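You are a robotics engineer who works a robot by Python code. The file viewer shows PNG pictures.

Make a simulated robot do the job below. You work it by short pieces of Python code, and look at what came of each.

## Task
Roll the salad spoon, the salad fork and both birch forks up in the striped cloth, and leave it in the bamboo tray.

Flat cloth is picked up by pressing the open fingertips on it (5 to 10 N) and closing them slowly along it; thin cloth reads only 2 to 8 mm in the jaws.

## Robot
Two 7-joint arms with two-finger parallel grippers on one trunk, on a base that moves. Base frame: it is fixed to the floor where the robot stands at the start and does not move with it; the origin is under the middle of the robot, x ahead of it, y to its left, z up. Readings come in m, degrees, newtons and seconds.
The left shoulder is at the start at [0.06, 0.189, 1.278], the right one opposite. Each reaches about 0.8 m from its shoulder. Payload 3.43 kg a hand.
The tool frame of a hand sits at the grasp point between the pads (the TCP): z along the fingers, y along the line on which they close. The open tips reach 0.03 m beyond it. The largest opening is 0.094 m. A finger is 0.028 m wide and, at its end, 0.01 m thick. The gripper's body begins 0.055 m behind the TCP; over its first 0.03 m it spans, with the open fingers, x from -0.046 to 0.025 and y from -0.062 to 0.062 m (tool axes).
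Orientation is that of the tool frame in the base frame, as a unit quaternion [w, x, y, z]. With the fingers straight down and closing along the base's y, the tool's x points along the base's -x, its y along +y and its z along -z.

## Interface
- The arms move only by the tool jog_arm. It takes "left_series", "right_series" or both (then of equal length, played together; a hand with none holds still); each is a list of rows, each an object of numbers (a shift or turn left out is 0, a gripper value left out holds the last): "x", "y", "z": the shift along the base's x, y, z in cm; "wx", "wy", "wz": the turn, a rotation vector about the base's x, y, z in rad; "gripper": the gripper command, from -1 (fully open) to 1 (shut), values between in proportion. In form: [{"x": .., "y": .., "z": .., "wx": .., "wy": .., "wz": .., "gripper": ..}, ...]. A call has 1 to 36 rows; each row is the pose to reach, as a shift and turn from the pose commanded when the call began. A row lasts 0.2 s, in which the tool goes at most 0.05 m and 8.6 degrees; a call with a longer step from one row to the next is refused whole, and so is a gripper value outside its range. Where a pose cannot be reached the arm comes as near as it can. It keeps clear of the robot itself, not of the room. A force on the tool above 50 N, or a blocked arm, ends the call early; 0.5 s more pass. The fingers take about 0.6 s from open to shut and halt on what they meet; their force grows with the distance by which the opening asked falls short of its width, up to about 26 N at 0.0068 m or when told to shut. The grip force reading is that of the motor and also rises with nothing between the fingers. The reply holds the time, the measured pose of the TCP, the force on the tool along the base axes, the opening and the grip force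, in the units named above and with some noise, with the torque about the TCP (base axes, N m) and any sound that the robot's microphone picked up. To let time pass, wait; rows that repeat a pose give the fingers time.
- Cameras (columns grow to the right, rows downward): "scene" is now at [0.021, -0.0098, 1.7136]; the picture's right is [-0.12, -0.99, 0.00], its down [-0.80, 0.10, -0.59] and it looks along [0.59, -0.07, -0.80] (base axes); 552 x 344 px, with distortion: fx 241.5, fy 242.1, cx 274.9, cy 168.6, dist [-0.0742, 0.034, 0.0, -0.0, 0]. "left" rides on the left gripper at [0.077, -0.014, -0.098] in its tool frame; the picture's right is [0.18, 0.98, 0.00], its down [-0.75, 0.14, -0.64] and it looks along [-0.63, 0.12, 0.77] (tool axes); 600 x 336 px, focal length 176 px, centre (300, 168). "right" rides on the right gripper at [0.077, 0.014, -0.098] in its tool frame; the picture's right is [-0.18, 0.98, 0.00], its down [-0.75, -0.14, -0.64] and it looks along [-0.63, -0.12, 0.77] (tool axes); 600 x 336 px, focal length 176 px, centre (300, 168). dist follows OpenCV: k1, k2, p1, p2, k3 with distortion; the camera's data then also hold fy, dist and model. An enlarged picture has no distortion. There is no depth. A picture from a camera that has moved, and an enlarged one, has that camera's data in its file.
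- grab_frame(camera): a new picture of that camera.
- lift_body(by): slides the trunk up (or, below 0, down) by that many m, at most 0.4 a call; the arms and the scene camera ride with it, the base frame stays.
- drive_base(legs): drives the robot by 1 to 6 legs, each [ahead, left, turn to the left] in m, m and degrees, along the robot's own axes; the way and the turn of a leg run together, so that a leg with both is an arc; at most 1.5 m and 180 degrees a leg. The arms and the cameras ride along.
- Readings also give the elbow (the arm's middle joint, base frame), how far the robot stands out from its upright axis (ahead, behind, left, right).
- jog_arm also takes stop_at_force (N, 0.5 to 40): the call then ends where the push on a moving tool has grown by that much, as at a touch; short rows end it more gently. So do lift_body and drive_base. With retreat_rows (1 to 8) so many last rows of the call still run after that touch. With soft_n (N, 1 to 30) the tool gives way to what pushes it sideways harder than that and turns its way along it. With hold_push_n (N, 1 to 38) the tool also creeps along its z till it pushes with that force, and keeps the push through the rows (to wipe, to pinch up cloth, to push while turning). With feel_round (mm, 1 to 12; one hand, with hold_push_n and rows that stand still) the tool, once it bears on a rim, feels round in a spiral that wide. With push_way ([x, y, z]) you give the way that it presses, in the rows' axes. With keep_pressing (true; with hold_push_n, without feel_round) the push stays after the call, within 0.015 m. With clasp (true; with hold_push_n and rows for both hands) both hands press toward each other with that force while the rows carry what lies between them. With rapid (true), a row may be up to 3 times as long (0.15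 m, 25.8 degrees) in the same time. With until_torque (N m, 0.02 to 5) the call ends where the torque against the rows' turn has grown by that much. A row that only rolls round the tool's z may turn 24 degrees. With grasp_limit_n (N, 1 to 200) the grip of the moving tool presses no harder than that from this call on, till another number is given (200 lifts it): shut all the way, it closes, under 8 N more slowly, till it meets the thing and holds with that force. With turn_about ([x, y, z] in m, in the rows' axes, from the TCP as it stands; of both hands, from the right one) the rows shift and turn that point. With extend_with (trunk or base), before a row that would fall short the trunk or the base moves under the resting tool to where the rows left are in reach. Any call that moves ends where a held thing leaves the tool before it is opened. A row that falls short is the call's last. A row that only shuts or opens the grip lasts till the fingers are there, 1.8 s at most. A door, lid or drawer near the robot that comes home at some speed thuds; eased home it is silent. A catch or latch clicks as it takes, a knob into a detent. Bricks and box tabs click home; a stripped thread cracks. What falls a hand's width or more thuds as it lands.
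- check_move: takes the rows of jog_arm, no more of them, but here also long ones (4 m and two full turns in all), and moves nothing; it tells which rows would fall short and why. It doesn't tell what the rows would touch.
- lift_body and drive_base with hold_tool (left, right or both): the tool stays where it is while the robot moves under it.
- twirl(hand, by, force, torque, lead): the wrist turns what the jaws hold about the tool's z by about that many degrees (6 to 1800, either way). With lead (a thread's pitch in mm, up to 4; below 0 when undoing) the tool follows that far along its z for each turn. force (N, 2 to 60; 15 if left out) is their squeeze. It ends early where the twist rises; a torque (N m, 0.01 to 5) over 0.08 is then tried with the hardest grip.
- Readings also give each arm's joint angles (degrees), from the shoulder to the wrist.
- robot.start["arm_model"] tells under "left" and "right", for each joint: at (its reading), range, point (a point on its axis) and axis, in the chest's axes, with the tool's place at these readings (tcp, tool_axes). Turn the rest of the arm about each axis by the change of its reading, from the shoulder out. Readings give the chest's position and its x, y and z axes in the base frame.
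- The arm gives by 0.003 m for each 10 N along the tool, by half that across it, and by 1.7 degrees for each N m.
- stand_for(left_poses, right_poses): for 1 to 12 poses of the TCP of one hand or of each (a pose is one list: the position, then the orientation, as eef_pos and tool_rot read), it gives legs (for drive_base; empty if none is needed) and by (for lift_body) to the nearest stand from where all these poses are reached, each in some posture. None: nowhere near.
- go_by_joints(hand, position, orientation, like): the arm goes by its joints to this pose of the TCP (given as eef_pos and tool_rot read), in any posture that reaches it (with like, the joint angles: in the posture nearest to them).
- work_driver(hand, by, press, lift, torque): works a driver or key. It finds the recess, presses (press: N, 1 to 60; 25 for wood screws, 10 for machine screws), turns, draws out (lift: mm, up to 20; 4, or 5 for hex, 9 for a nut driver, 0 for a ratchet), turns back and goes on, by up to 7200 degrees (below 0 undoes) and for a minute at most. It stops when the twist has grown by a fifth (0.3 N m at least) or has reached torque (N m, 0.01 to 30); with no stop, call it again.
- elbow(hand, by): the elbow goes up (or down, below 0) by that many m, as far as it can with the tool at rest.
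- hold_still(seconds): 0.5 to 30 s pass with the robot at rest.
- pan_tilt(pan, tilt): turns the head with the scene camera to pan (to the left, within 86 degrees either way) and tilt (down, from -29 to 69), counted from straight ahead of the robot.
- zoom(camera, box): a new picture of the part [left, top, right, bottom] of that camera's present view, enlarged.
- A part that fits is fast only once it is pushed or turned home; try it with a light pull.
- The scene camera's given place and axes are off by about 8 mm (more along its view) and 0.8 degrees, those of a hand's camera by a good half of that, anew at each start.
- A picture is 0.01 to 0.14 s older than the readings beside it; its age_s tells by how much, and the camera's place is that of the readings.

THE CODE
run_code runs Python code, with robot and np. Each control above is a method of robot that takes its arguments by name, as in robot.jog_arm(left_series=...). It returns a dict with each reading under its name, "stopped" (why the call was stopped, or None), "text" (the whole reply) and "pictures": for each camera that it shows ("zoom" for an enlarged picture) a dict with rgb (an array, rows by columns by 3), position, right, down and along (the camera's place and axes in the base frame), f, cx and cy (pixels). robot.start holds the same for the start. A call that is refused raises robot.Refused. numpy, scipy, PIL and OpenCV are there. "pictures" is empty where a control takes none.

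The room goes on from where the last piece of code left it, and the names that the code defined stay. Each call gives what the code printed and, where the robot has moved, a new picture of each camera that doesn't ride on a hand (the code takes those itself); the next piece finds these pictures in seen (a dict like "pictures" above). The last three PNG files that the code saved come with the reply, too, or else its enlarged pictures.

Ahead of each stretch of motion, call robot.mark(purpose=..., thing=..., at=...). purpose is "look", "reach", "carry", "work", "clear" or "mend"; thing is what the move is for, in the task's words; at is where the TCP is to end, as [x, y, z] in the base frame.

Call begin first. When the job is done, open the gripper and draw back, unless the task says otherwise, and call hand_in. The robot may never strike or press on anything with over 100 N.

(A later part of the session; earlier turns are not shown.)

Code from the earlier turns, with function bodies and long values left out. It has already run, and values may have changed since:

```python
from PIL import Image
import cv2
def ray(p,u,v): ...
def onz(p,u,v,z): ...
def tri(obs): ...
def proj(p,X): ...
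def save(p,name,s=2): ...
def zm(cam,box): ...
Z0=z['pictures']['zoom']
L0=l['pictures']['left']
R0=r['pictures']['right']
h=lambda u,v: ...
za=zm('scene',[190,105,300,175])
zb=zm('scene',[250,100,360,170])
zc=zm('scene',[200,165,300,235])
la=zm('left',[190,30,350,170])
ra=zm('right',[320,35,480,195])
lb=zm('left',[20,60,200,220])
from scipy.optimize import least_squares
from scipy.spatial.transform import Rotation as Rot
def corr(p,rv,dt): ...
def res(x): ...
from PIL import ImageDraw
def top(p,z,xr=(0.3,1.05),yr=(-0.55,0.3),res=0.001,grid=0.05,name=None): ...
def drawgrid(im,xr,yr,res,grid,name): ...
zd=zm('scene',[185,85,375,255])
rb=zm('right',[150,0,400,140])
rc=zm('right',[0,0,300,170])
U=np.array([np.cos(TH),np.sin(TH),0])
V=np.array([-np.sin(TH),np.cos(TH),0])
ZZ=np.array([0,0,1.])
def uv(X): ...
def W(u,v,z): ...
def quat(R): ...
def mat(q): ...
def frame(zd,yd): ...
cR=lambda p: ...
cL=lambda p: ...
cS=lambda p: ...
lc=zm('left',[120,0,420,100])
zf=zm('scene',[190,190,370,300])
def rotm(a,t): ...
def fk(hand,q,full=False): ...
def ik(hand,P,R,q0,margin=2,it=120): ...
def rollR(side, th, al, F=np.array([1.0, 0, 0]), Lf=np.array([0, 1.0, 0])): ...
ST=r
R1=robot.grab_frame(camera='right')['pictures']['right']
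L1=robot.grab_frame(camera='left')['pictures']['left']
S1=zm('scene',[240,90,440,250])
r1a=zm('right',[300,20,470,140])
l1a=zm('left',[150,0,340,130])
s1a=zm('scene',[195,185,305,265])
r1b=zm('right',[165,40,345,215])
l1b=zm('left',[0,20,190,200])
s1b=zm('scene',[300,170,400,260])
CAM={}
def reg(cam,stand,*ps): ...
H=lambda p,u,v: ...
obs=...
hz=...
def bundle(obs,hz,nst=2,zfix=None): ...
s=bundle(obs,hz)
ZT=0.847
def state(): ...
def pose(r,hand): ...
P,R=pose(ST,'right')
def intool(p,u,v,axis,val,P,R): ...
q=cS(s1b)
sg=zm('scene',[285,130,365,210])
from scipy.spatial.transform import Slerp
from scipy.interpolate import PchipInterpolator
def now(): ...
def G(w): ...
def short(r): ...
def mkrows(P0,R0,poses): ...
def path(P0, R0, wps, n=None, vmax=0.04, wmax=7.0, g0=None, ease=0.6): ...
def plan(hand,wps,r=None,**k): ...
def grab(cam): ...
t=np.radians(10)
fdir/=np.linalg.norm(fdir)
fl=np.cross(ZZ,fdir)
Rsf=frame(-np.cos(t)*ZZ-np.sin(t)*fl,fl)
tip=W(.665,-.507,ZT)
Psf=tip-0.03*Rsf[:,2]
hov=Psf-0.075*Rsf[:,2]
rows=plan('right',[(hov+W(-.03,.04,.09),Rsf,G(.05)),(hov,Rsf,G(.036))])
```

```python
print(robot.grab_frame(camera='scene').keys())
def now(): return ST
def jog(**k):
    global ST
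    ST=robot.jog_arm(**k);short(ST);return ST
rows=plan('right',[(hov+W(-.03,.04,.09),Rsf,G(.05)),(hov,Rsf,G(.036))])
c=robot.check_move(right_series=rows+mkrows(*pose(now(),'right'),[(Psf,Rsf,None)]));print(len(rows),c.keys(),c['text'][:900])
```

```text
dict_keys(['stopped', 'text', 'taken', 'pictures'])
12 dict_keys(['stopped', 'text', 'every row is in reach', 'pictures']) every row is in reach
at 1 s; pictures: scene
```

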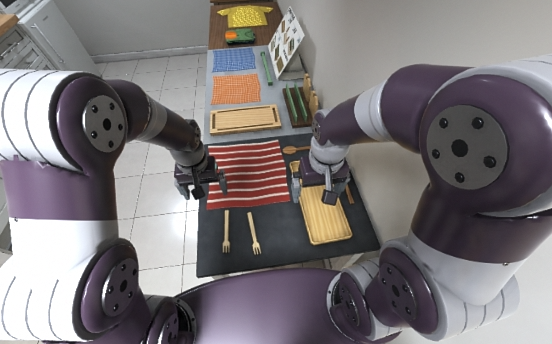

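```python
robot.mark(purpose='reach',thing='salad fork',at=[float(a) for a in Psf])
jog(right_series=rows)
R2=grab('right');save(R2,'r.png');print(R2['position'],ST['robot x, y, heading'],ST['chest position'],ST['chest axes'])
r2a=zm('right',[180,0,420,230]);save(r2a,'a.png')
s2=zm('scene',[290,120,400,220]);save(s2,'s.png')
```

```text
t=4.7 stopped=None
left uvz=[0.5178 0.0068 1.1374] F=[-0.1, -0.5, -0.1] T=[-0.02, -0.01, 0.01] w=0.0941 gf=0.1 q=[-11, 15, 18, 112, 0, 35, 11]
right uvz=[ 0.6615 -0.4874  0.9524] F=[-0.4, -0.1, 0.8] T=[0.04, -0.01, -0.02] w=0.0358 gf=0.1 q=[17, 66, 9, 68, -17, 35, -2]
right joints allow a turn about the tool's z of: [170.0, -170.0]
[ 0.6654 -0.3202  1.0467] [0.1422, -0.0889, 12.1] [0.1471, -0.0891, 1.2776] [[0.9778, 0.2093, -0.0021], [-0.2093, 0.9778, 0.0007], [0.0022, -0.0003, 1.0]]
at 5 s; pictures: scene, r.png, a.png, s.png
```

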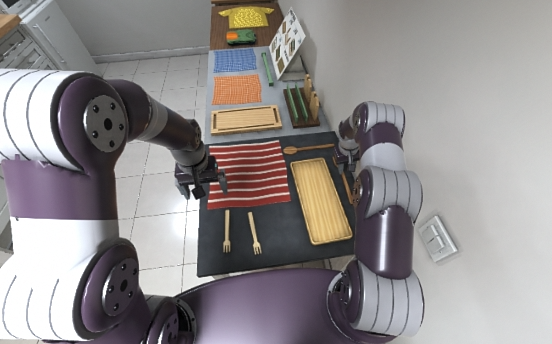

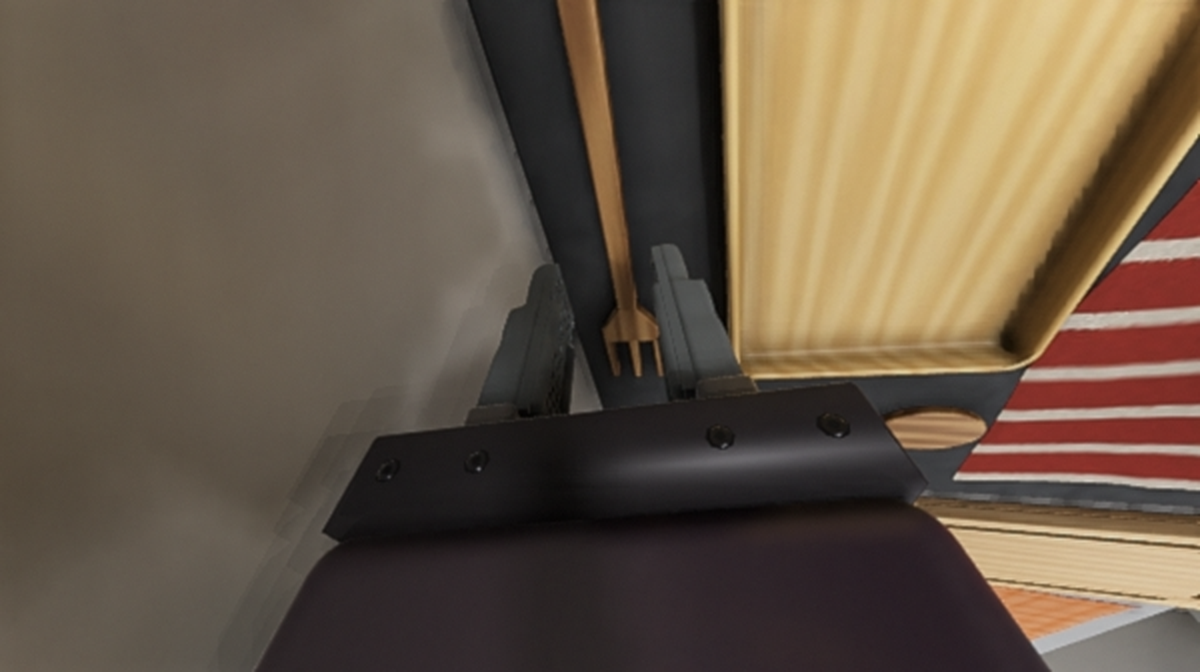

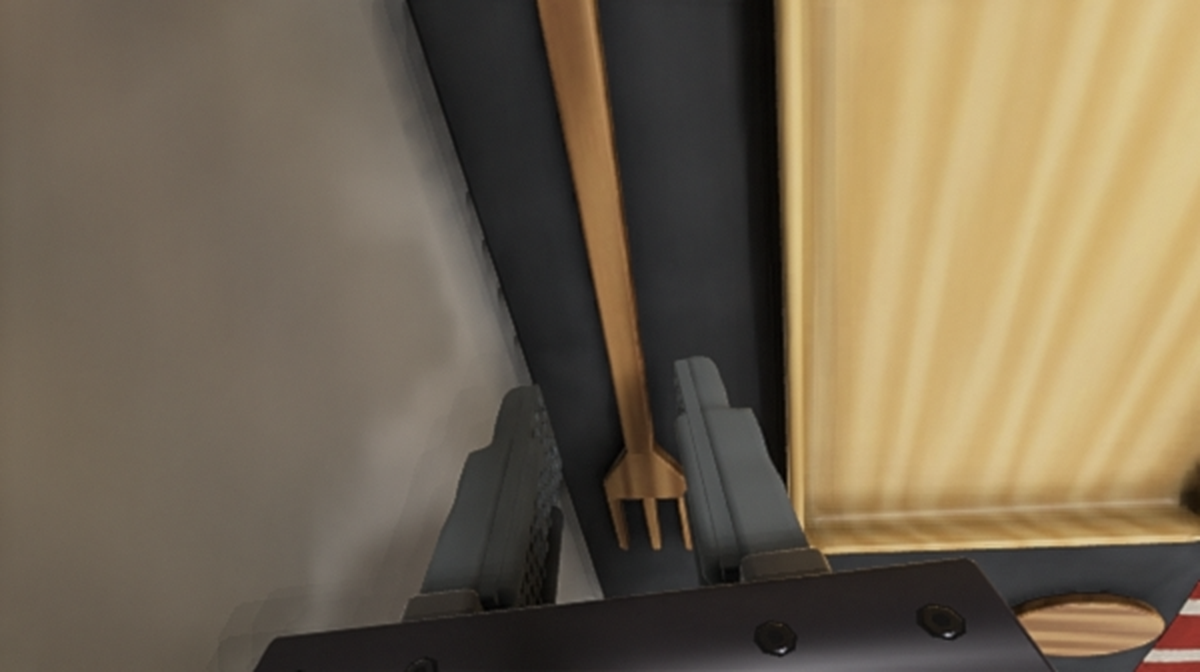

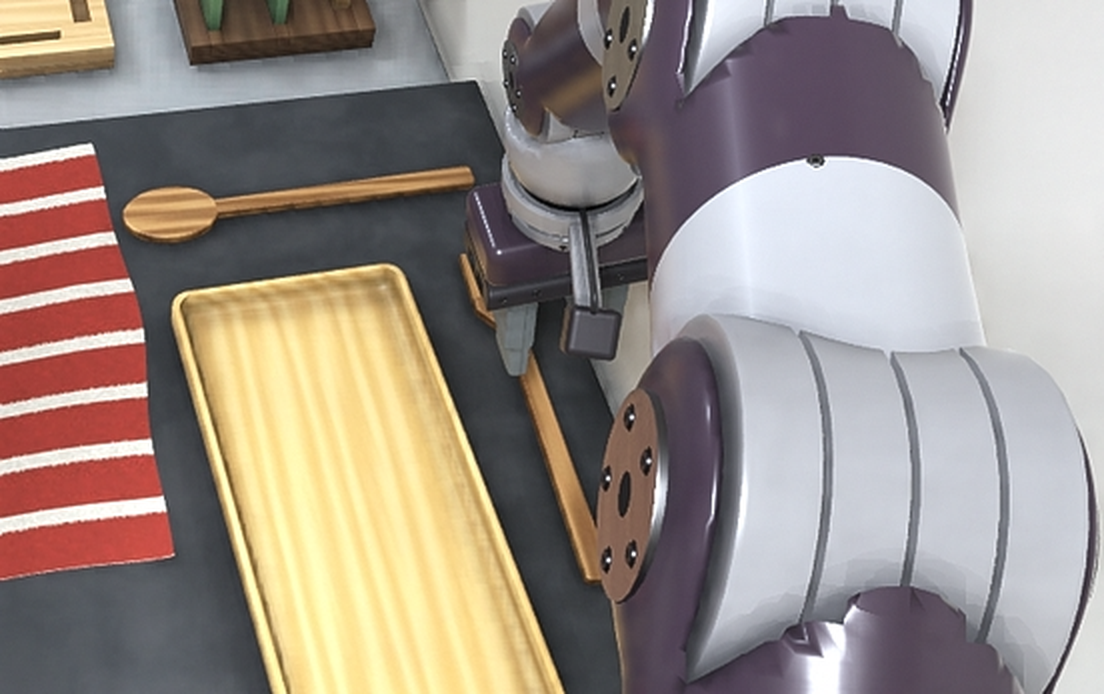

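```python
P,R=pose(ST,'right')
for nm,f in (('raw',lambda p:p),('cor',cR)):
    q=f(r2a)
    print(nm,'tips',intool(q,537,386,2,.03,P,R),intool(q,675,362,2,.03,P,R))
    for z in (.009,):
        print(' handle',[uv(onz(q,*h(*pt),ZT+z))[:2] for pt in [(538,3),(594,3),(576,200),(620,200),(626,448),(651,448),(655,547)]])
    print(' edge',[uv(onz(q,*h(*pt),ZT))[:2] for pt in [(410,3),(532,380),(598,595)]])
    print(' tray',[uv(onz(q,*h(*pt),ZT+.02))[:2] for pt in [(776,3),(790,500)]])
print(tri([(cR(r2a),*h(655,547)),(cL(l1b),*h(309,487))]),tri([(cR(r2a),*h(639,448)),(cL(l1b),*h(254,403))]))
```

```text
raw tips [ 0.0123 -0.0135  0.03  ] [0.0124 0.025  0.03  ]
 handle [array([ 0.5688, -0.5002]), array([ 0.5723, -0.4848]), array([ 0.618 , -0.5015]), array([ 0.6206, -0.4868]), array([ 0.7221, -0.5032]), array([ 0.7231, -0.4916]), array([ 0.7897, -0.4993])]
 edge [array([ 0.5596, -0.5411]), array([ 0.687 , -0.5419]), array([ 0.8439, -0.5453])]
 tray [array([ 0.5828, -0.4384]), array([ 0.7487, -0.4318])]
cor tips [ 0.0113 -0.02    0.03  ] [0.0117 0.0184 0.03  ]
 handle [array([ 0.5689, -0.508 ]), array([ 0.5723, -0.4924]), array([ 0.6185, -0.509 ]), array([ 0.621 , -0.4941]), array([ 0.7226, -0.5101]), array([ 0.7235, -0.4984]), array([ 0.7896, -0.5058])]
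 edge [array([ 0.5595, -0.5495]), array([ 0.6878, -0.5493]), array([ 0.8436, -0.5515])]
 tray [array([ 0.5829, -0.4455]), array([ 0.7485, -0.4384])]
(array([ 0.88333706, -0.33070219,  0.85063226]), [0.0, 0.0]) (array([ 0.81930949, -0.34312548,  0.8483185 ]), [0.0012, 0.0012])
at 5 s; pictures: none, as the robot has not moved
```

```python
tip=W(.668,-.5025,ZT);Psf=tip-0.03*Rsf[:,2]
jog(right_series=plan('right',[(Psf-0.018*Rsf[:,2],Rsf,G(.036))],vmax=.025))
jog(right_series=plan('right',[(Psf-0.006*ZZ,Rsf,G(.036))],n=8,ease=0),stop_at_force=2.5)
P,R=pose(ST,'right');print('lowest tip',[uv(P+R@np.array([0,y,.03])) for y in(.018,.026,-.018)])
save(zm('right',[180,20,420,230]),'a.png')
```

```text
t=5.8 stopped=None
left uvz=[0.5169 0.0073 1.1364] F=[0.1, -0.4, 0.4] T=[0.01, 0.0, -0.02] w=0.0941 gf=0.1 q=[-11, 15, 18, 112, 0, 34, 11]
right uvz=[ 0.6671 -0.4925  0.8948] F=[-0.4, 0.2, 2.3] T=[0.04, 0.02, -0.02] w=0.0358 gf=0.0 q=[18, 77, 8, 58, -17, 35, -2]
right joints allow a turn about the tool's z of: [170.0, -170.0]
t=6.6 stopped=stopped in row 2 (right hand): the force on the tool changed by as much as was asked; the commanded pose now lies on the row's line, as far along as the tool got
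left uvz=[0.5173 0.0071 1.1364] F=[0.9, 0.2, 0.5] T=[0.02, 0.02, 0.0] w=0.0941 gf=0.1 q=[-11, 15, 18, 112, 0, 35, 11]
right uvz=[ 0.6667 -0.4926  0.8948] F=[0.0, 1.1, 1.2] T=[0.04, 0.04, 0.02] w=0.0362 gf=0.1 q=[18, 77, 8, 58, -17, 35, -2]
right joints allow a turn about the tool's z of: [170.0, -170.0]
stopped in row 2 (right hand): the force on the tool changed by as much as was asked; the commanded pose now lies on the row's line, as far along as the tool got
lowest tip [array([ 0.6671, -0.48  ,  0.8621]), array([ 0.6673, -0.4721,  0.8608]), array([ 0.6659, -0.5155,  0.8683])]
at 7 s; pictures: scene, a.png
```

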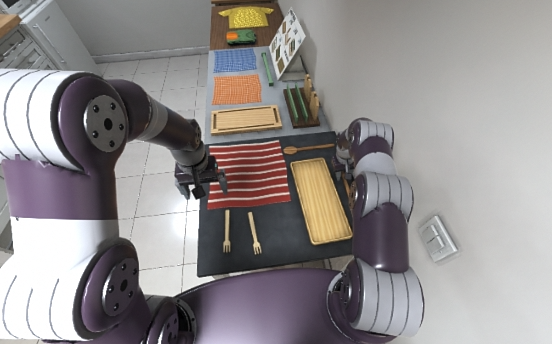

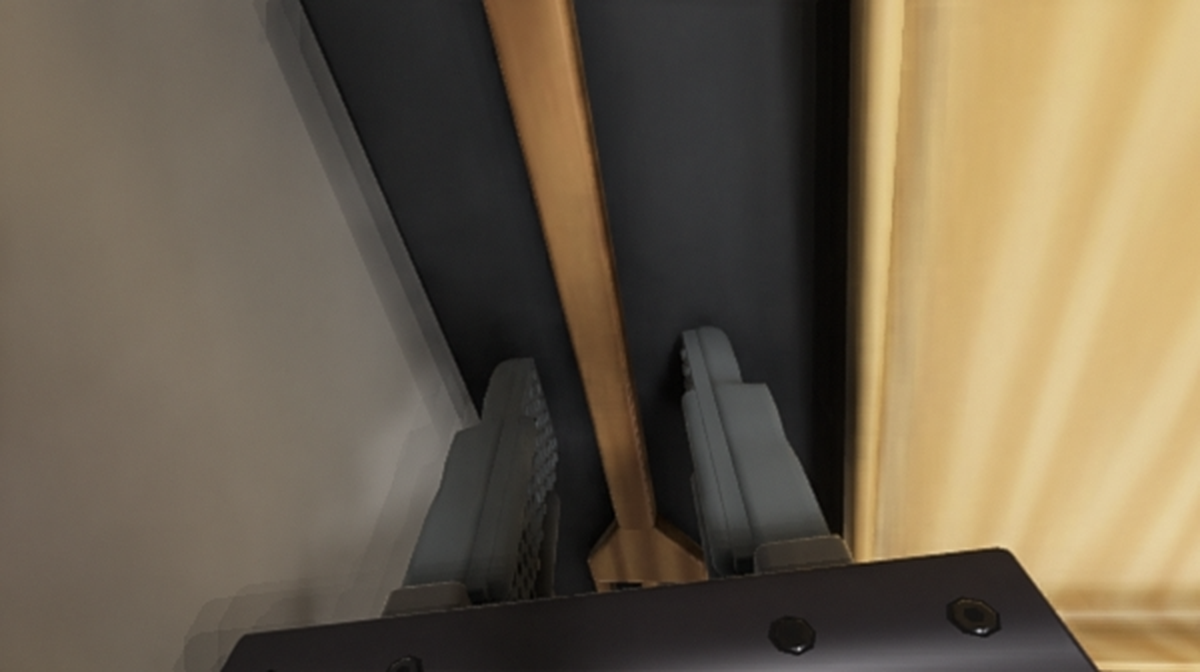

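```python
r3a=zm('right',[180,20,420,230])
for f in (lambda p:p,cR):
    for a,b in [((626,448),(619,527)),((651,448),(655,524)),((604,483),(588,561))]:
        X,e=tri([(f(r2a),*h(*a)),(f(r3a),*h(*b))]);print(uv(X),e)
    print('handle',[uv(onz(f(r3a),*h(*pt),ZT+.009))[:2] for pt in [(485,3),(572,3),(619,527),(655,524)]])
    print('handle',[uv(onz(f(r3a),*h(*pt),ZT+.022))[:2] for pt in [(485,3),(572,3),(619,527),(655,524)]],[uv(onz(f(r2a),*h(*pt),ZT+.022))[:2] for pt in [(576,200),(620,200),(626,448),(651,448)]])
r=robot.hold_still(seconds=0.5);short(r)
```

```text
[ 0.7093 -0.4984  0.8737] [0.0, 0.0]
[ 0.7145 -0.489   0.8679] [0.0001, 0.0001]
[ 0.735  -0.5156  0.8649] [0.0005, 0.0005]
handle [array([ 0.5855, -0.502 ]), array([ 0.5891, -0.4856]), array([ 0.7276, -0.5048]), array([ 0.7266, -0.492 ])]
handle [array([ 0.586 , -0.4976]), array([ 0.5893, -0.4829]), array([ 0.7142, -0.5001]), array([ 0.7133, -0.4886])] [array([ 0.6157, -0.4981]), array([ 0.6182, -0.4844]), array([ 0.7127, -0.4997]), array([ 0.7136, -0.4889])]
[ 0.7089 -0.5045  0.8753] [0.0003, 0.0003]
[ 0.7138 -0.4952  0.8696] [0.0003, 0.0003]
[ 0.7347 -0.5216  0.8661] [0.0002, 0.0002]
handle [array([ 0.5861, -0.5094]), array([ 0.5897, -0.4928]), array([ 0.7286, -0.5112]), array([ 0.7275, -0.4984])]
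handle [array([ 0.5868, -0.5049]), array([ 0.59  , -0.4899]), array([ 0.7154, -0.5066]), array([ 0.7144, -0.495 ])] [array([ 0.6163, -0.5055]), array([ 0.6187, -0.4916]), array([ 0.7134, -0.5065]), array([ 0.7142, -0.4956])]
t=7.2 stopped=None
left uvz=[0.5174 0.007  1.1364] F=[0.0, -1.0, -0.3] T=[0.0, -0.01, 0.01] w=0.0941 gf=0.2 q=[-11, 15, 18, 112, 0, 35, 11]
right uvz=[ 0.6668 -0.4927  0.8948] F=[-0.3, 0.0, 1.0] T=[0.02, 0.06, 0.03] w=0.0362 gf=0.4 q=[18, 77, 8, 58, -17, 35, -2]
at 7 s; pictures: scene, 047_zoom.png
```

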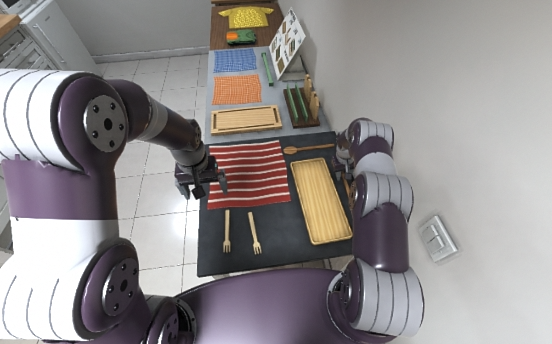

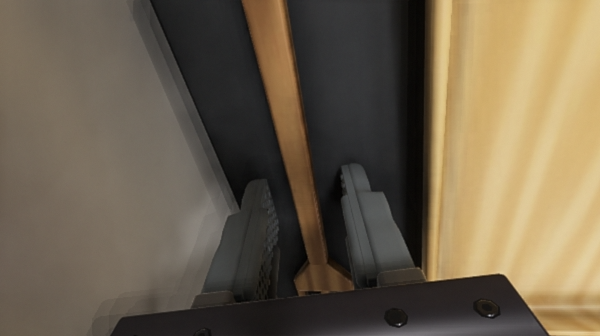

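```python
ST=r;ZT=0.861
P,R=pose(ST,'right')
poses=[(P-0.001*V*a-0.0016*ZZ*b,R,G(w)) for a,b,w in [(.5,0,.028),(1,.4,.02),(1,.8,.012),(1,1,0),(1,1,0)]]
jog(right_series=mkrows(P,R,poses),grasp_limit_n=20)
save(zm('right',[180,20,420,230]),'a.png')
if 0.006<ST['right_grip_width']<0.02:
    robot.mark(purpose='carry',thing='salad fork',at=[float(a) for a in W(.77,-.16,.9)])
    P,R=pose(ST,'right')
    jog(right_series=plan('right',[(P+W(0,.008,.045),R,None),(W(.60,-.44,1.02),R,None)],vmax=.03))
    save(grab('right'),'r.png')
```

```text
t=8.9 stopped=None
left uvz=[0.5172 0.0072 1.1364] F=[0.5, -1.1, -0.7] T=[-0.03, -0.03, -0.01] w=0.0941 gf=0.1 q=[-11, 15, 18, 112, 0, 35, 11]
right uvz=[ 0.668  -0.4949  0.8953] F=[-0.2, 0.5, 2.8] T=[0.03, 0.01, 0.03] w=0.0126 gf=18.1 q=[18, 78, 7, 57, -16, 36, -3]
right joints allow a turn about the tool's z of: [170.0, -170.0]
t=10.7 stopped=None
left uvz=[0.5171 0.0072 1.1364] F=[-0.6, -1.5, -0.1] T=[-0.03, 0.01, 0.01] w=0.0941 gf=0.1 q=[-11, 15, 18, 112, 0, 35, 11]
right uvz=[ 0.5987 -0.4408  1.0202] F=[0.4, -0.1, -0.5] T=[-0.02, -0.02, 0.01] w=0.0126 gf=18.4 q=[14, 44, 17, 90, -20, 29, 6]
right joints allow a turn about the tool's z of: [170.0, -180.0]
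at 11 s; pictures: scene, a.png, r.png
```

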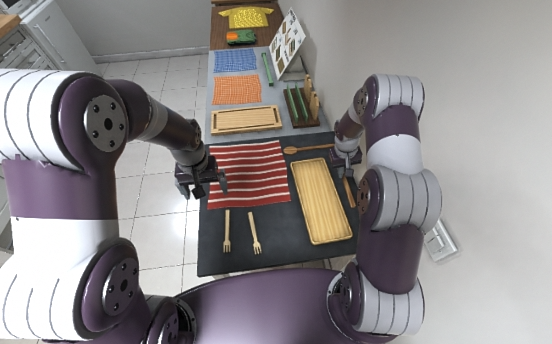

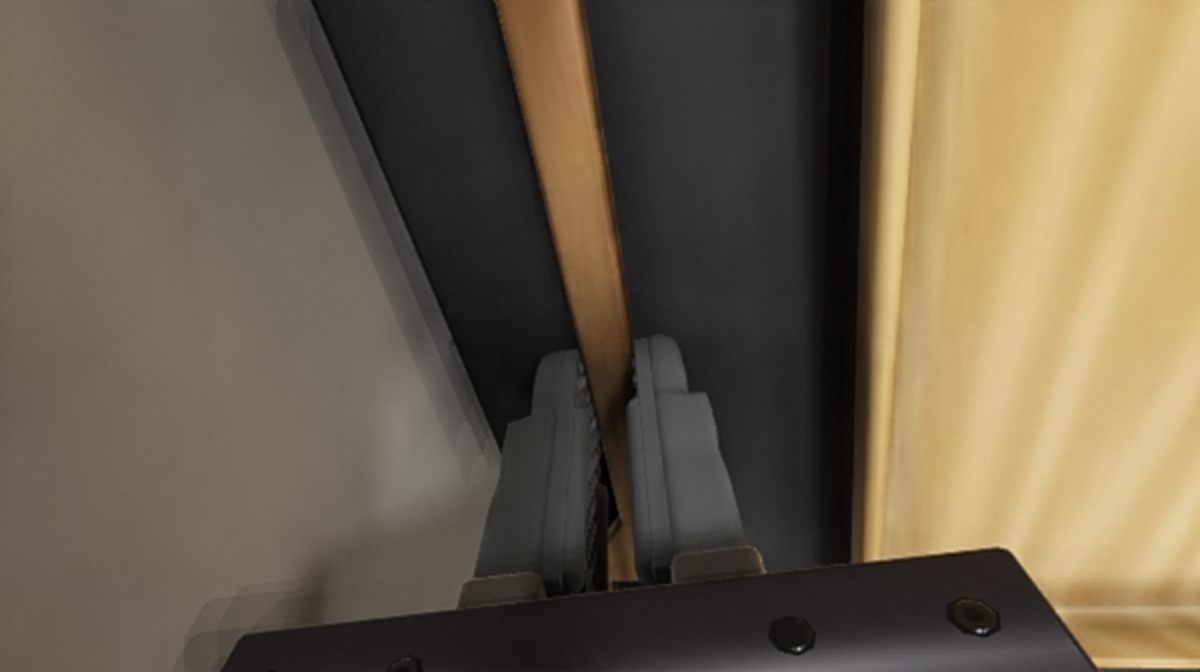

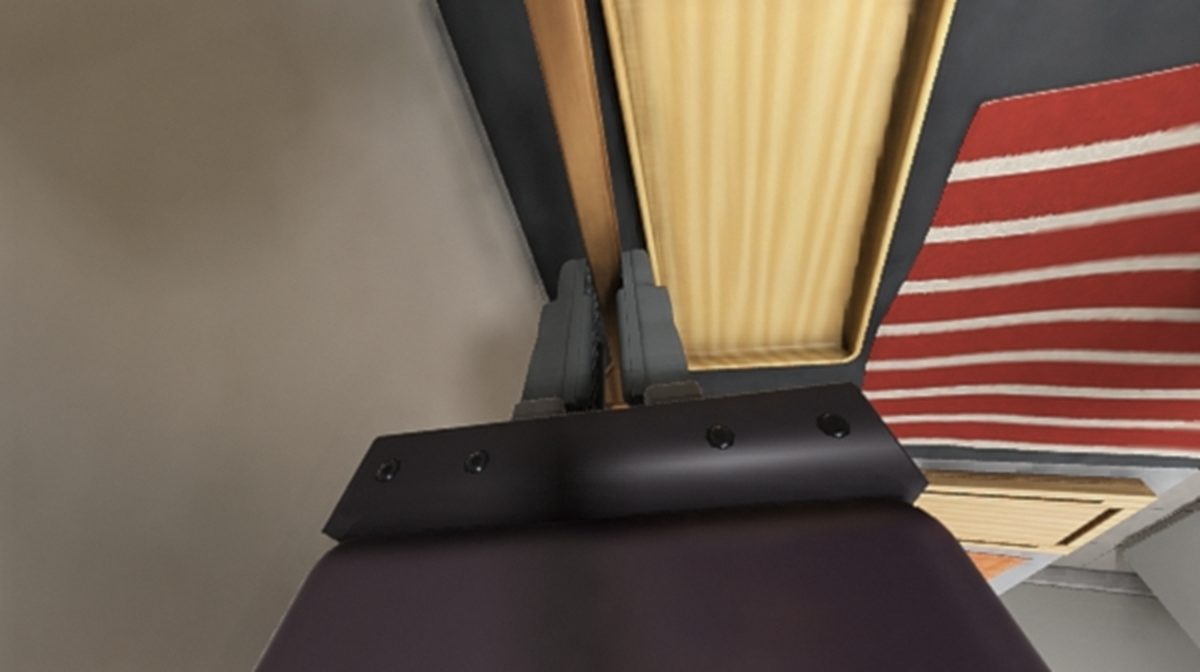

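```python
s=bundle(obs,hz,zfix=.861)
def sim(p0,legs):
    p=np.array(p0,float);out=[p.copy()]
    for a,l,t in legs:
        for i in range(50):
            th=np.radians(p[2]+t/100);p+=[(a*np.cos(th)-l*np.sin(th))/50,(a*np.sin(th)+l*np.cos(th))/50,t/50];out.append(p.copy())
    return np.array(out)
def leg_to(p,q):
    t=np.radians(q[2]-p[2]);d=np.array(q[:2])-p[:2];m=np.radians(p[2])+t/2;k=1 if abs(t)<1e-6 else (t/2)/np.sin(t/2)
    return [float(k*(d[0]*np.cos(m)+d[1]*np.sin(m))),float(k*(-d[0]*np.sin(m)+d[1]*np.cos(m))),float(q[2]-p[2])]
def clear(tr,pts):
    m=9
    for p in tr:
        th=np.radians(p[2])
        for q in pts:
            d=np.array(q)-p[:2];x=d[0]*np.cos(th)+d[1]*np.sin(th);y=-d[0]*np.sin(th)+d[1]*np.cos(th)
            m=min(m,np.hypot(max(abs(x)-.24,0),max(abs(y)-.215,0)))
    return m
b=ST['robot x, y, heading'];p0=np.r_[uv(np.r_[b[:2],0])[:2],b[2]-12];print(p0)
way=[p0,np.array([.07,.22,0]),np.array([.60,.43,-90]),np.array([.755,.34,-90])]
legs=[leg_to(way[i],way[i+1]) for i in range(3)];tr=sim(p0,legs);print(np.round(legs,3),tr[-1])
for i in range(3):print(clear(tr[50*i:50*i+51],[(.373,.06),(.415,.06),(.373,.02),(.89,.065),(.93,.065)]),clear(tr[50*i:50*i+51],[(.36,.098),(.6,.098),(.9,.098)]))
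print(np.round(tr[::15],2))
```

```text
cost 36.45411943284222 127 zt [0.86084414 0.00782177 0.0078476  0.0051578 ] [0.00049753 0.0008447  0.00183908 0.00232489] stands [-0.00242069  0.00085222 -0.00258039]
[[-0.45  0.92  0.69]
 [ 0.06 -0.25  0.14]
 [ 0.35 -0.12 -0.5 ]] [[ 0.0029  0.0026  0.018 ]
 [ 0.0053  0.0023 -0.008 ]
 [-0.0023  0.0045 -0.0013]]
f1tip [ 0.422  -0.0054]
f2tip [ 0.4023 -0.1115]
f1neck [ 0.4637 -0.007 ]
f1end [ 0.5807 -0.0116]
f2end [ 0.5606 -0.0953]
clothNL [0.5959 0.0654]
clothNR [ 0.5908 -0.2572]
tabNL [0.358  0.0937]
tabNR [ 0.3621 -0.5397]
spoonend [ 0.8447 -0.5044]
sfend [ 0.5419 -0.4919]
sftine [ 0.7815 -0.4993]
[ 0.1206 -0.1165  0.1   ]
[[-5.00e-02  3.37e-01 -1.00e-01]
 [ 2.51e-01  5.81e-01 -9.00e+01]
 [ 9.00e-02  1.55e-01  0.00e+00]] [  0.7550218    0.34000864 -90.        ]
0.01263785289485897 0.0
0.063000000002569 0.04143286929575579
0.03500863616953964 0.0020086361695391686
[[ 1.2e-01 -1.2e-01  1.0e-01]
 [ 1.1e-01 -2.0e-02  7.0e-02]
 [ 9.0e-02  9.0e-02  4.0e-02]
 [ 8.0e-02  1.9e-01  1.0e-02]
 [ 1.4e-01  3.3e-01 -1.8e+01]
 [ 2.9e-01  4.3e-01 -4.5e+01]
 [ 4.8e-01  4.6e-01 -7.2e+01]
 [ 6.2e-01  4.2e-01 -9.0e+01]
 [ 6.6e-01  3.9e-01 -9.0e+01]
 [ 7.1e-01  3.7e-01 -9.0e+01]
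 [ 7.6e-01  3.4e-01 -9.0e+01]]
at 11 s; pictures: none, as the robot has not moved
```

```python
C=s.x[:18].reshape(3,6)
robot.mark(purpose='carry',thing='salad fork',at=[float(a) for a in W(.752,-.16,.9)])
ST=robot.drive_base(legs=legs);short(ST);b=ST['robot x, y, heading'];print(uv(np.r_[b[:2],0]),b[2]-12,ST['chest axes'])
R4=grab('right');L4=grab('left');save(R4,'r.png');save(L4,'l.png')
S4=zm('scene',[130,90,400,300]);save(S4,'s.png')
```

```text
t=18.5 stopped=None
left uvz=[ 0.8893 -0.0362  1.1375] F=[0.5, 0.2, 0.3] T=[0.0, 0.01, -0.02] w=0.0941 gf=0.1 q=[-11, 15, 18, 112, 0, 35, 11]
right uvz=[ 0.4445 -0.1274  1.0203] F=[0.2, 0.5, -0.2] T=[-0.02, -0.02, 0.02] w=0.0125 gf=18.2 q=[14, 44, 17, 90, -20, 29, 6]
cut short: leg 2
[0.7583 0.3576 0.    ] -88.8 [[0.2272, -0.9738, -0.002], [0.9739, 0.2272, 0.0002], [0.0003, -0.002, 1.0]]
at 18 s; pictures: scene, r.png, l.png, s.png
```

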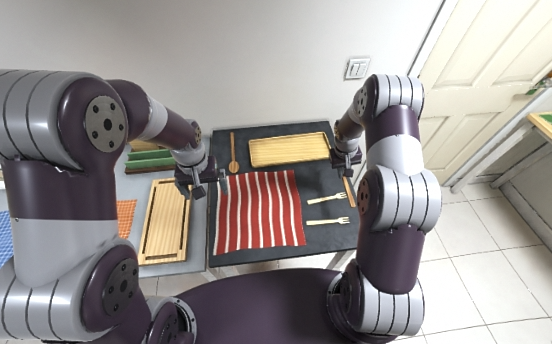

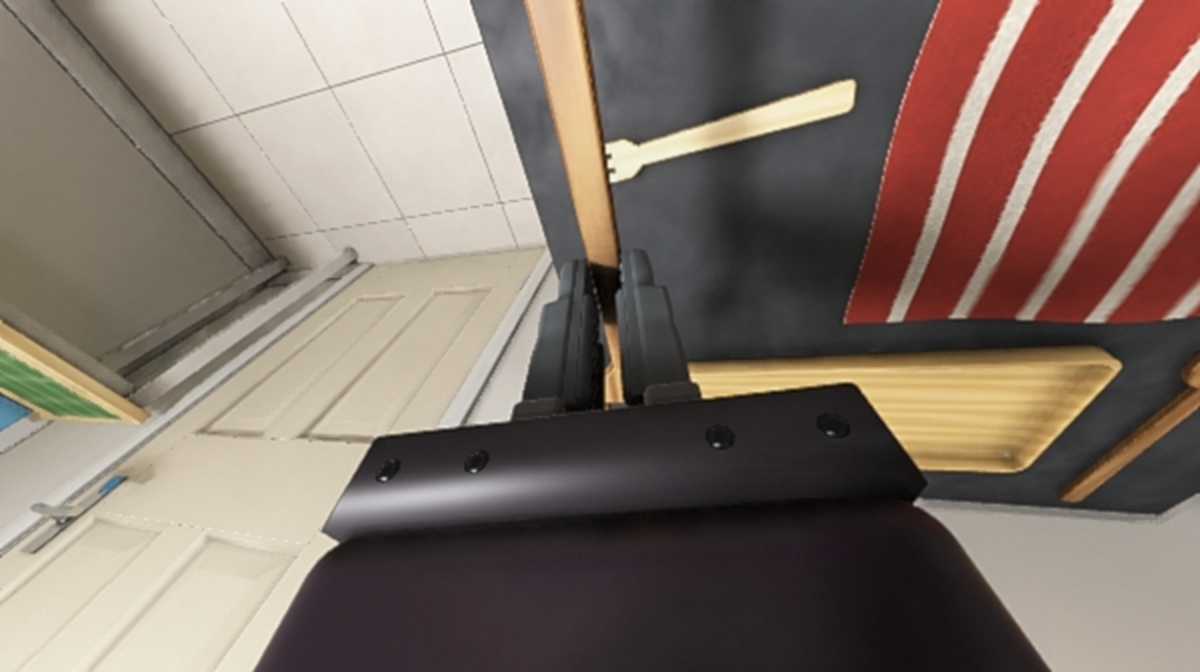

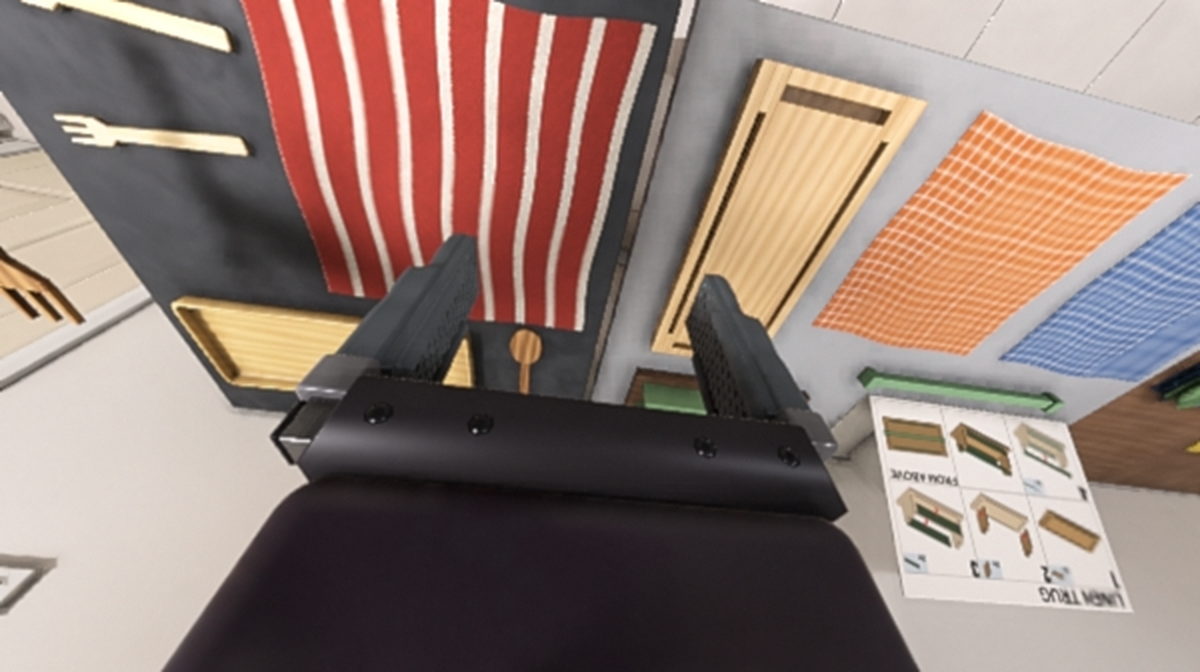

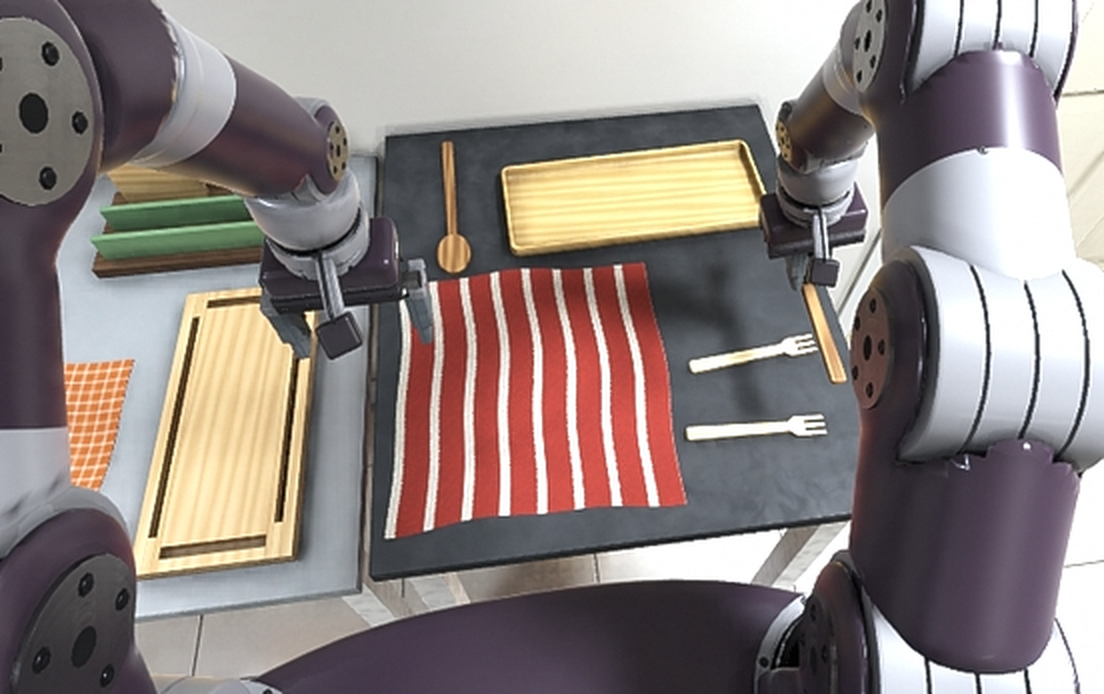

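```python
print(ST['text'][-300:])
def top2(p,z,ur=(.35,1.0),vr=(-.58,.14),res=.0007,name='t.png',grid=.05,marks=()):
    vs=np.arange(vr[0],vr[1],res);us=np.arange(ur[1],ur[0],-res);Vv,Uu=np.meshgrid(vs,us,indexing='ij')
    X=Uu.ravel()[:,None]*U+Vv.ravel()[:,None]*V+z*ZZ;w,d=proj(p,X);w[d<=0]=-1
    im=cv2.remap(np.ascontiguousarray(p['rgb']),w[:,0].reshape(Vv.shape).astype('f4'),w[:,1].reshape(Vv.shape).astype('f4'),cv2.INTER_CUBIC)
    I=Image.fromarray(im);D=ImageDraw.Draw(I,'RGBA')
    if grid:
      for g in np.arange(np.ceil(vr[0]/grid-1e-6)*grid,vr[1],grid):
        y=(g-vr[0])/res;D.line([(0,y),(I.width,y)],fill=(0,255,255,70));D.text((2,y-10),'%.2f'%g,fill=(0,255,0,255))
      for g in np.arange(np.ceil(ur[0]/grid-1e-6)*grid,ur[1],grid):
        x=(ur[1]-g)/res;D.line([(x,0),(x,I.height)],fill=(0,255,255,70));D.text((x+2,2),'%.2f'%g,fill=(0,255,0,255))
    for m in marks:
        x,y=(ur[1]-m[0])/res,(m[1]-vr[0])/res;D.ellipse([x-3,y-3,x+3,y+3],outline=(0,0,255,255))
    if name:I.save(name)
    return I
s4a=zm('scene',[205,120,365,265]);l4a=zm('left',[130,0,340,200]);save(s4a,'a.png');save(l4a,'b.png')
top2(cS(s4a),ZT+.002,name='t.png');
```

```text
travel left (down, up): [-0.85, 0.14]
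robot x, y, heading: [0.6674, 0.5074, -76.8]
stands out: [0.524, 0.247, 0.266, 0.363]
chest position: [0.6676, 0.5033, 1.2774]
chest axes: [[0.2272, -0.9738, -0.002], [0.9739, 0.2272, 0.0002], [0.0003, -0.002, 1.0]]
head pan, tilt: [-6.9, 53.5]
cut short: leg 2
at 18 s; pictures: a.png, b.png, t.png
```

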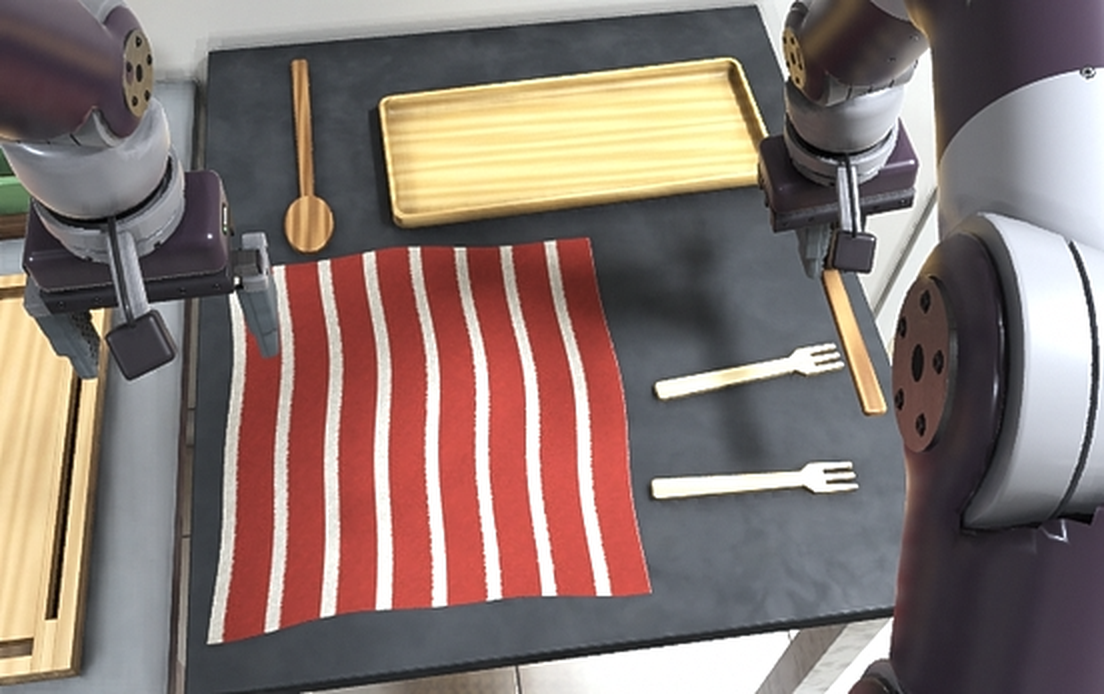

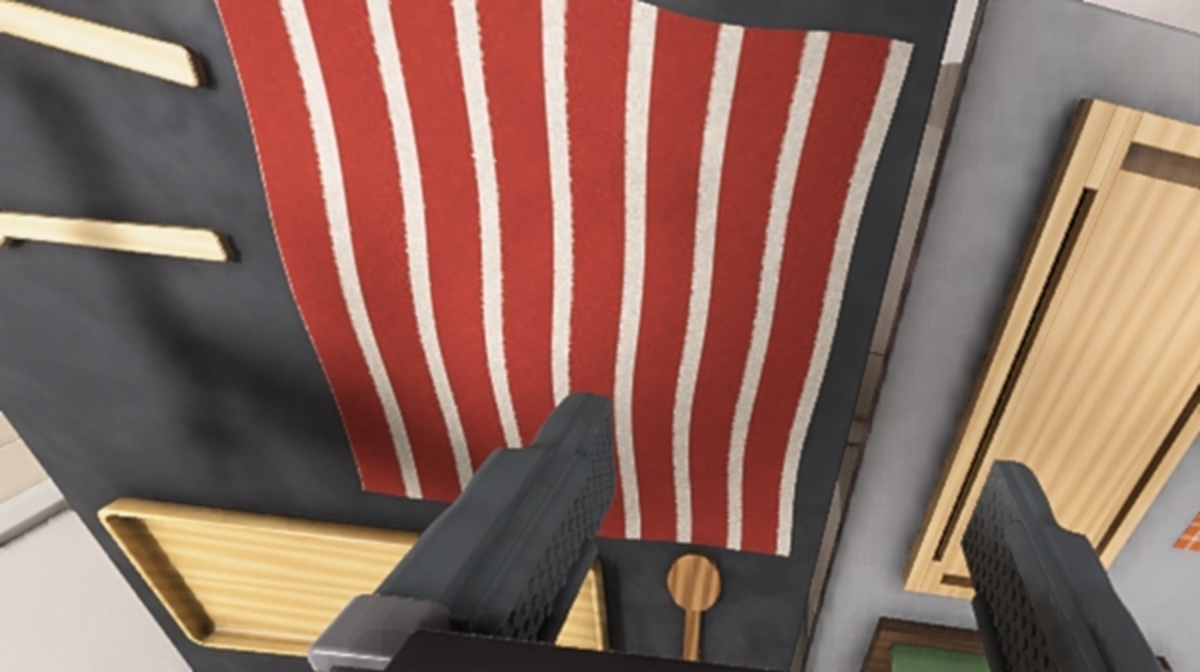

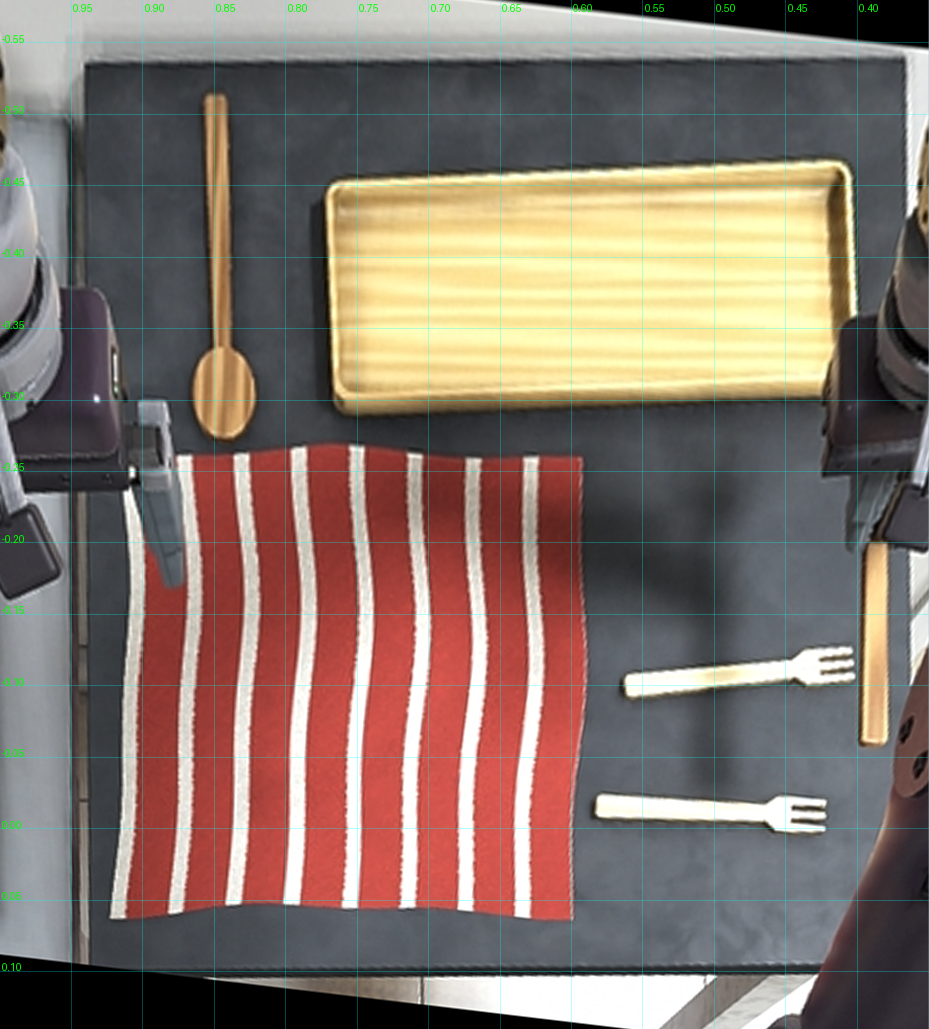

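```python
F=-V;Lf=U
def chestT(r=None,dz=0):
    r=r or ST;return np.array(r['chest position'])+dz*ZZ,np.array(r['chest axes']).T
def ikw(hand,P,R,q0,dz=0,**k):
    c,A=chestT(None,dz);return ik(hand,A.T@(P-c),A.T@R,q0,**k)
def trace(hand,poses,q0,dz=0,every=1):
    q=q0;out=[]
    for i,(P,R,*_) in enumerate(poses):
        q,e=ikw(hand,P,R,q,dz)
        if i%every==0 or i==len(poses)-1 or e>1e-3: out.append('%d %s %s'%(i,np.round(q).astype(int).tolist(),'' if e<1e-3 else 'X %.3f'%e))
    print('\n'.join(out));return q
VP=-0.135;UC=0.755
def RR(side,th,al): return rollR(side,th,al,F,Lf)
for dz,pit in ((-.08,32),):
    p=np.radians(pit);Rs=frame(np.sin(p)*F-np.cos(p)*ZZ,Lf)
    tp=W(.846,-.375,ZT+.012*np.sin(p));Ps=tp-.03*Rs[:,2]
    Rp=RR('left',0,pit);Pp=W(UC+.017,VP,ZT+.012*np.sin(p)+.003)-.03*Rp[:,2]
    P0,R0_=pose(ST,'left')
    ps=path(P0+dz*ZZ,R0_,[(Ps+.06*ZZ,Rs,None),(Ps,Rs,None),(Ps+.06*ZZ+.03*V,Rs,None),(Pp+.06*ZZ,Rp,None),(Pp,Rp,None)])
    print(dz,pit);trace('left',ps,ST['left_joint angles'],dz,3)
    for side,sg in(('left',1),('right',-1)):
      for al in(12,18,25):
        R=RR(side,0,al);q,e=ikw(side,W(UC+sg*.085,-.238,ZT)-.03*R[:,2],R,[-5,70,10,40,-150*sg,-60,60*sg],dz);print(side,al,np.round(q),round(e,4))
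```

```text
-0.08 32
0 [-11, 19, 17, 108, 0, 36, 11] 
3 [-11, 33, 12, 89, -2, 38, 12] 
6 [-11, 52, 6, 67, -4, 40, 13] 
9 [-11, 69, 2, 48, -8, 36, 16] 
12 [-12, 82, 3, 40, -14, 23, 22] 
15 [-11, 58, 12, 67, -3, 11, 3] 
18 [-9, 35, 47, 58, 51, 16, -70] 
21 [-8, 24, 63, 54, 57, 27, -94] 
24 [-8, 22, 66, 54, 53, 36, -107] 
27 [-8, 25, 63, 51, 47, 45, -115] 
30 [-8, 33, 63, 46, 48, 45, -120] 
31 [-8, 37, 63, 44, 49, 44, -121] 
left 12 [  -7.   80.  -12.   65. -162.  -46.   83.] 0.0038
left 18 [  -5.   69.   15.   47. -156.  -50.   78.] 0.0
left 25 [  -2.   71.   15.   45. -148.  -53.   70.] 0.0
right 12 [-15. 117. -24.   4. 162. -86. 109.] 0.1084
right 18 [-15. 118. -24.   4. 162. -85. 109.] 0.1288
right 25 [-15. 118. -24.   4. 162. -83. 109.] 0.1525
at 18 s; pictures: none, as the robot has not moved
```

```python
p=np.radians(32);sd=W(.006,-.24,0);sd/=np.linalg.norm(sd);sl=np.cross(ZZ,sd)
Rs=frame(np.sin(p)*sd-np.cos(p)*ZZ,sl);Ps=W(.845,-.375,ZT+.012*np.sin(p))-.03*Rs[:,2]
robot.mark(purpose='reach',thing='salad spoon',at=[float(a) for a in Ps])
ST=robot.lift_body(by=-0.08);short(ST)
rows=plan('left',[(Ps+W(0,.02,.045),Rs,G(.04))])
print(robot.check_move(left_series=rows+mkrows(*pose(ST,'left'),[(Ps,Rs,None)]))['text'])
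jog(left_series=rows)
l5=zm('left',[170,0,430,230]);save(l5,'a.png');print(ST['chest position'])
```

```text
t=20.0 stopped=None
left uvz=[ 0.8893 -0.0362  1.0567] F=[0.1, -0.7, -0.1] T=[0.0, 0.01, -0.01] w=0.0941 gf=0.1 q=[-11, 15, 18, 112, 0, 35, 11]
right uvz=[ 0.4439 -0.1264  0.9392] F=[-0.4, 0.1, -0.4] T=[-0.02, 0.0, -0.02] w=0.0125 gf=18.3 q=[14, 44, 17, 90, -20, 29, 6]
every row is in reach
t=23.2 stopped=None
left uvz=[ 0.8441 -0.3392  0.9385] F=[0.3, -0.2, 0.2] T=[-0.01, 0.01, 0.02] w=0.0398 gf=0.0 q=[-12, 67, 10, 53, -20, 20, 30]
right uvz=[ 0.4434 -0.1265  0.9387] F=[0.2, 0.6, 0.1] T=[0.02, -0.02, -0.01] w=0.0125 gf=18.8 q=[14, 44, 17, 90, -20, 29, 6]
left joints allow a turn about the tool's z of: [200.0, -140.0]
[0.6688, 0.5032, 1.1977]
at 23 s; pictures: scene, a.png
```

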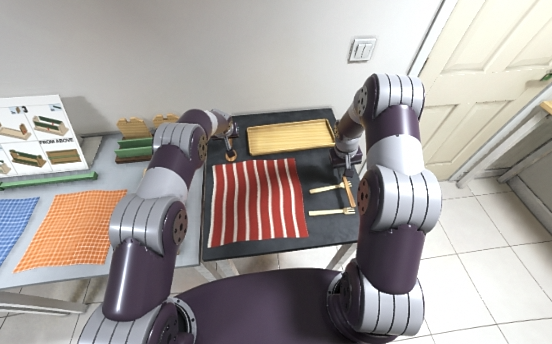

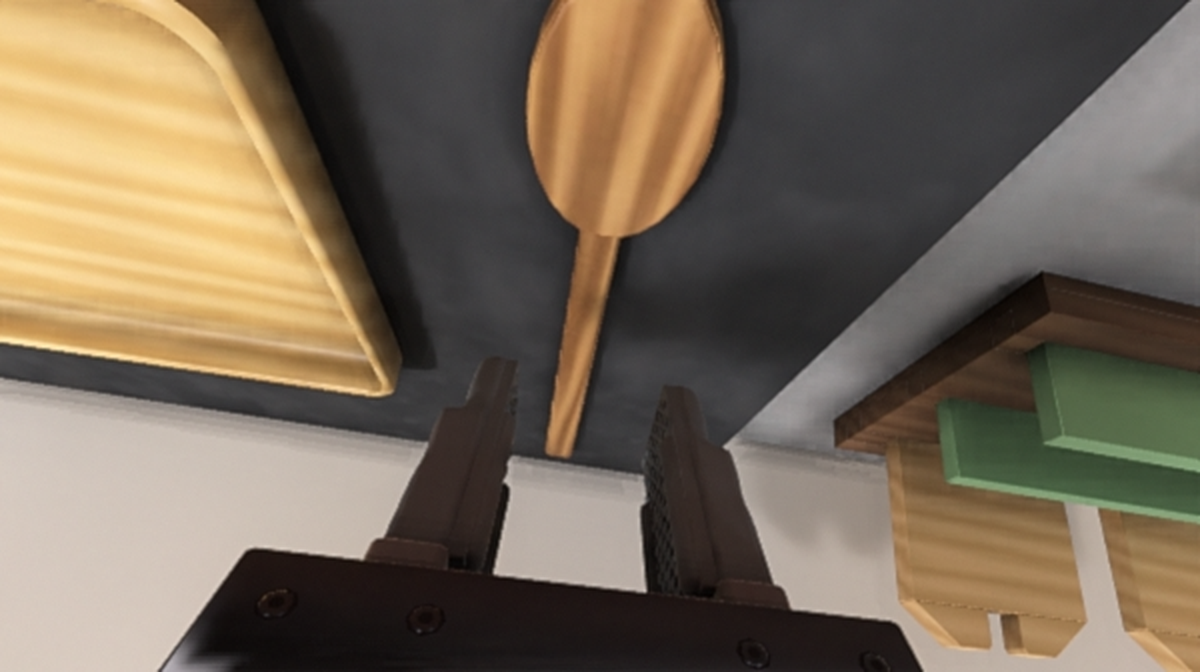

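```python
P,R=pose(ST,'left')
for nm,f in (('raw',lambda p:p),('cor',cL)):
    q=f(l5)
    print(nm,'tips',intool(q,517,360,2,.03,P,R),intool(q,664,386,2,.03,P,R),intool(q,517,410,2,.03,P,R),intool(q,648,440,2,.03,P,R))
    print(' handle',[uv(onz(q,*h(*pt),ZT+.008))[:2] for pt in [(579,232),(619,238),(563,340),(598,344),(545,455),(571,458)]])
    print(' bowl',[uv(onz(q,*h(*pt),ZT+.009))[:2] for pt in [(527,100),(722,70)]])
```

```text
raw tips [ 0.0123 -0.0252  0.03  ] [0.012  0.0154 0.03  ] [-0.0031 -0.024   0.03  ] [-0.0063  0.0154  0.03  ]
 handle [array([ 0.8302, -0.3361]), array([ 0.8414, -0.335 ]), array([ 0.8317, -0.3879]), array([ 0.8446, -0.3862]), array([ 0.8345, -0.5048]), array([ 0.8496, -0.5029])]
 bowl [array([ 0.8144, -0.3032]), array([ 0.8516, -0.2879])]
cor tips [ 0.0129 -0.0218  0.03  ] [0.0124 0.0212 0.03  ] [-0.0034 -0.0206  0.03  ] [-0.0069  0.0211  0.03  ]
 handle [array([ 0.8343, -0.3324]), array([ 0.8458, -0.3313]), array([ 0.8355, -0.386 ]), array([ 0.8489, -0.3843]), array([ 0.8378, -0.507 ]), array([ 0.8535, -0.5051])]
 bowl [array([ 0.818 , -0.2982]), array([ 0.8566, -0.2826])]
at 23 s; pictures: none, as the robot has not moved
```

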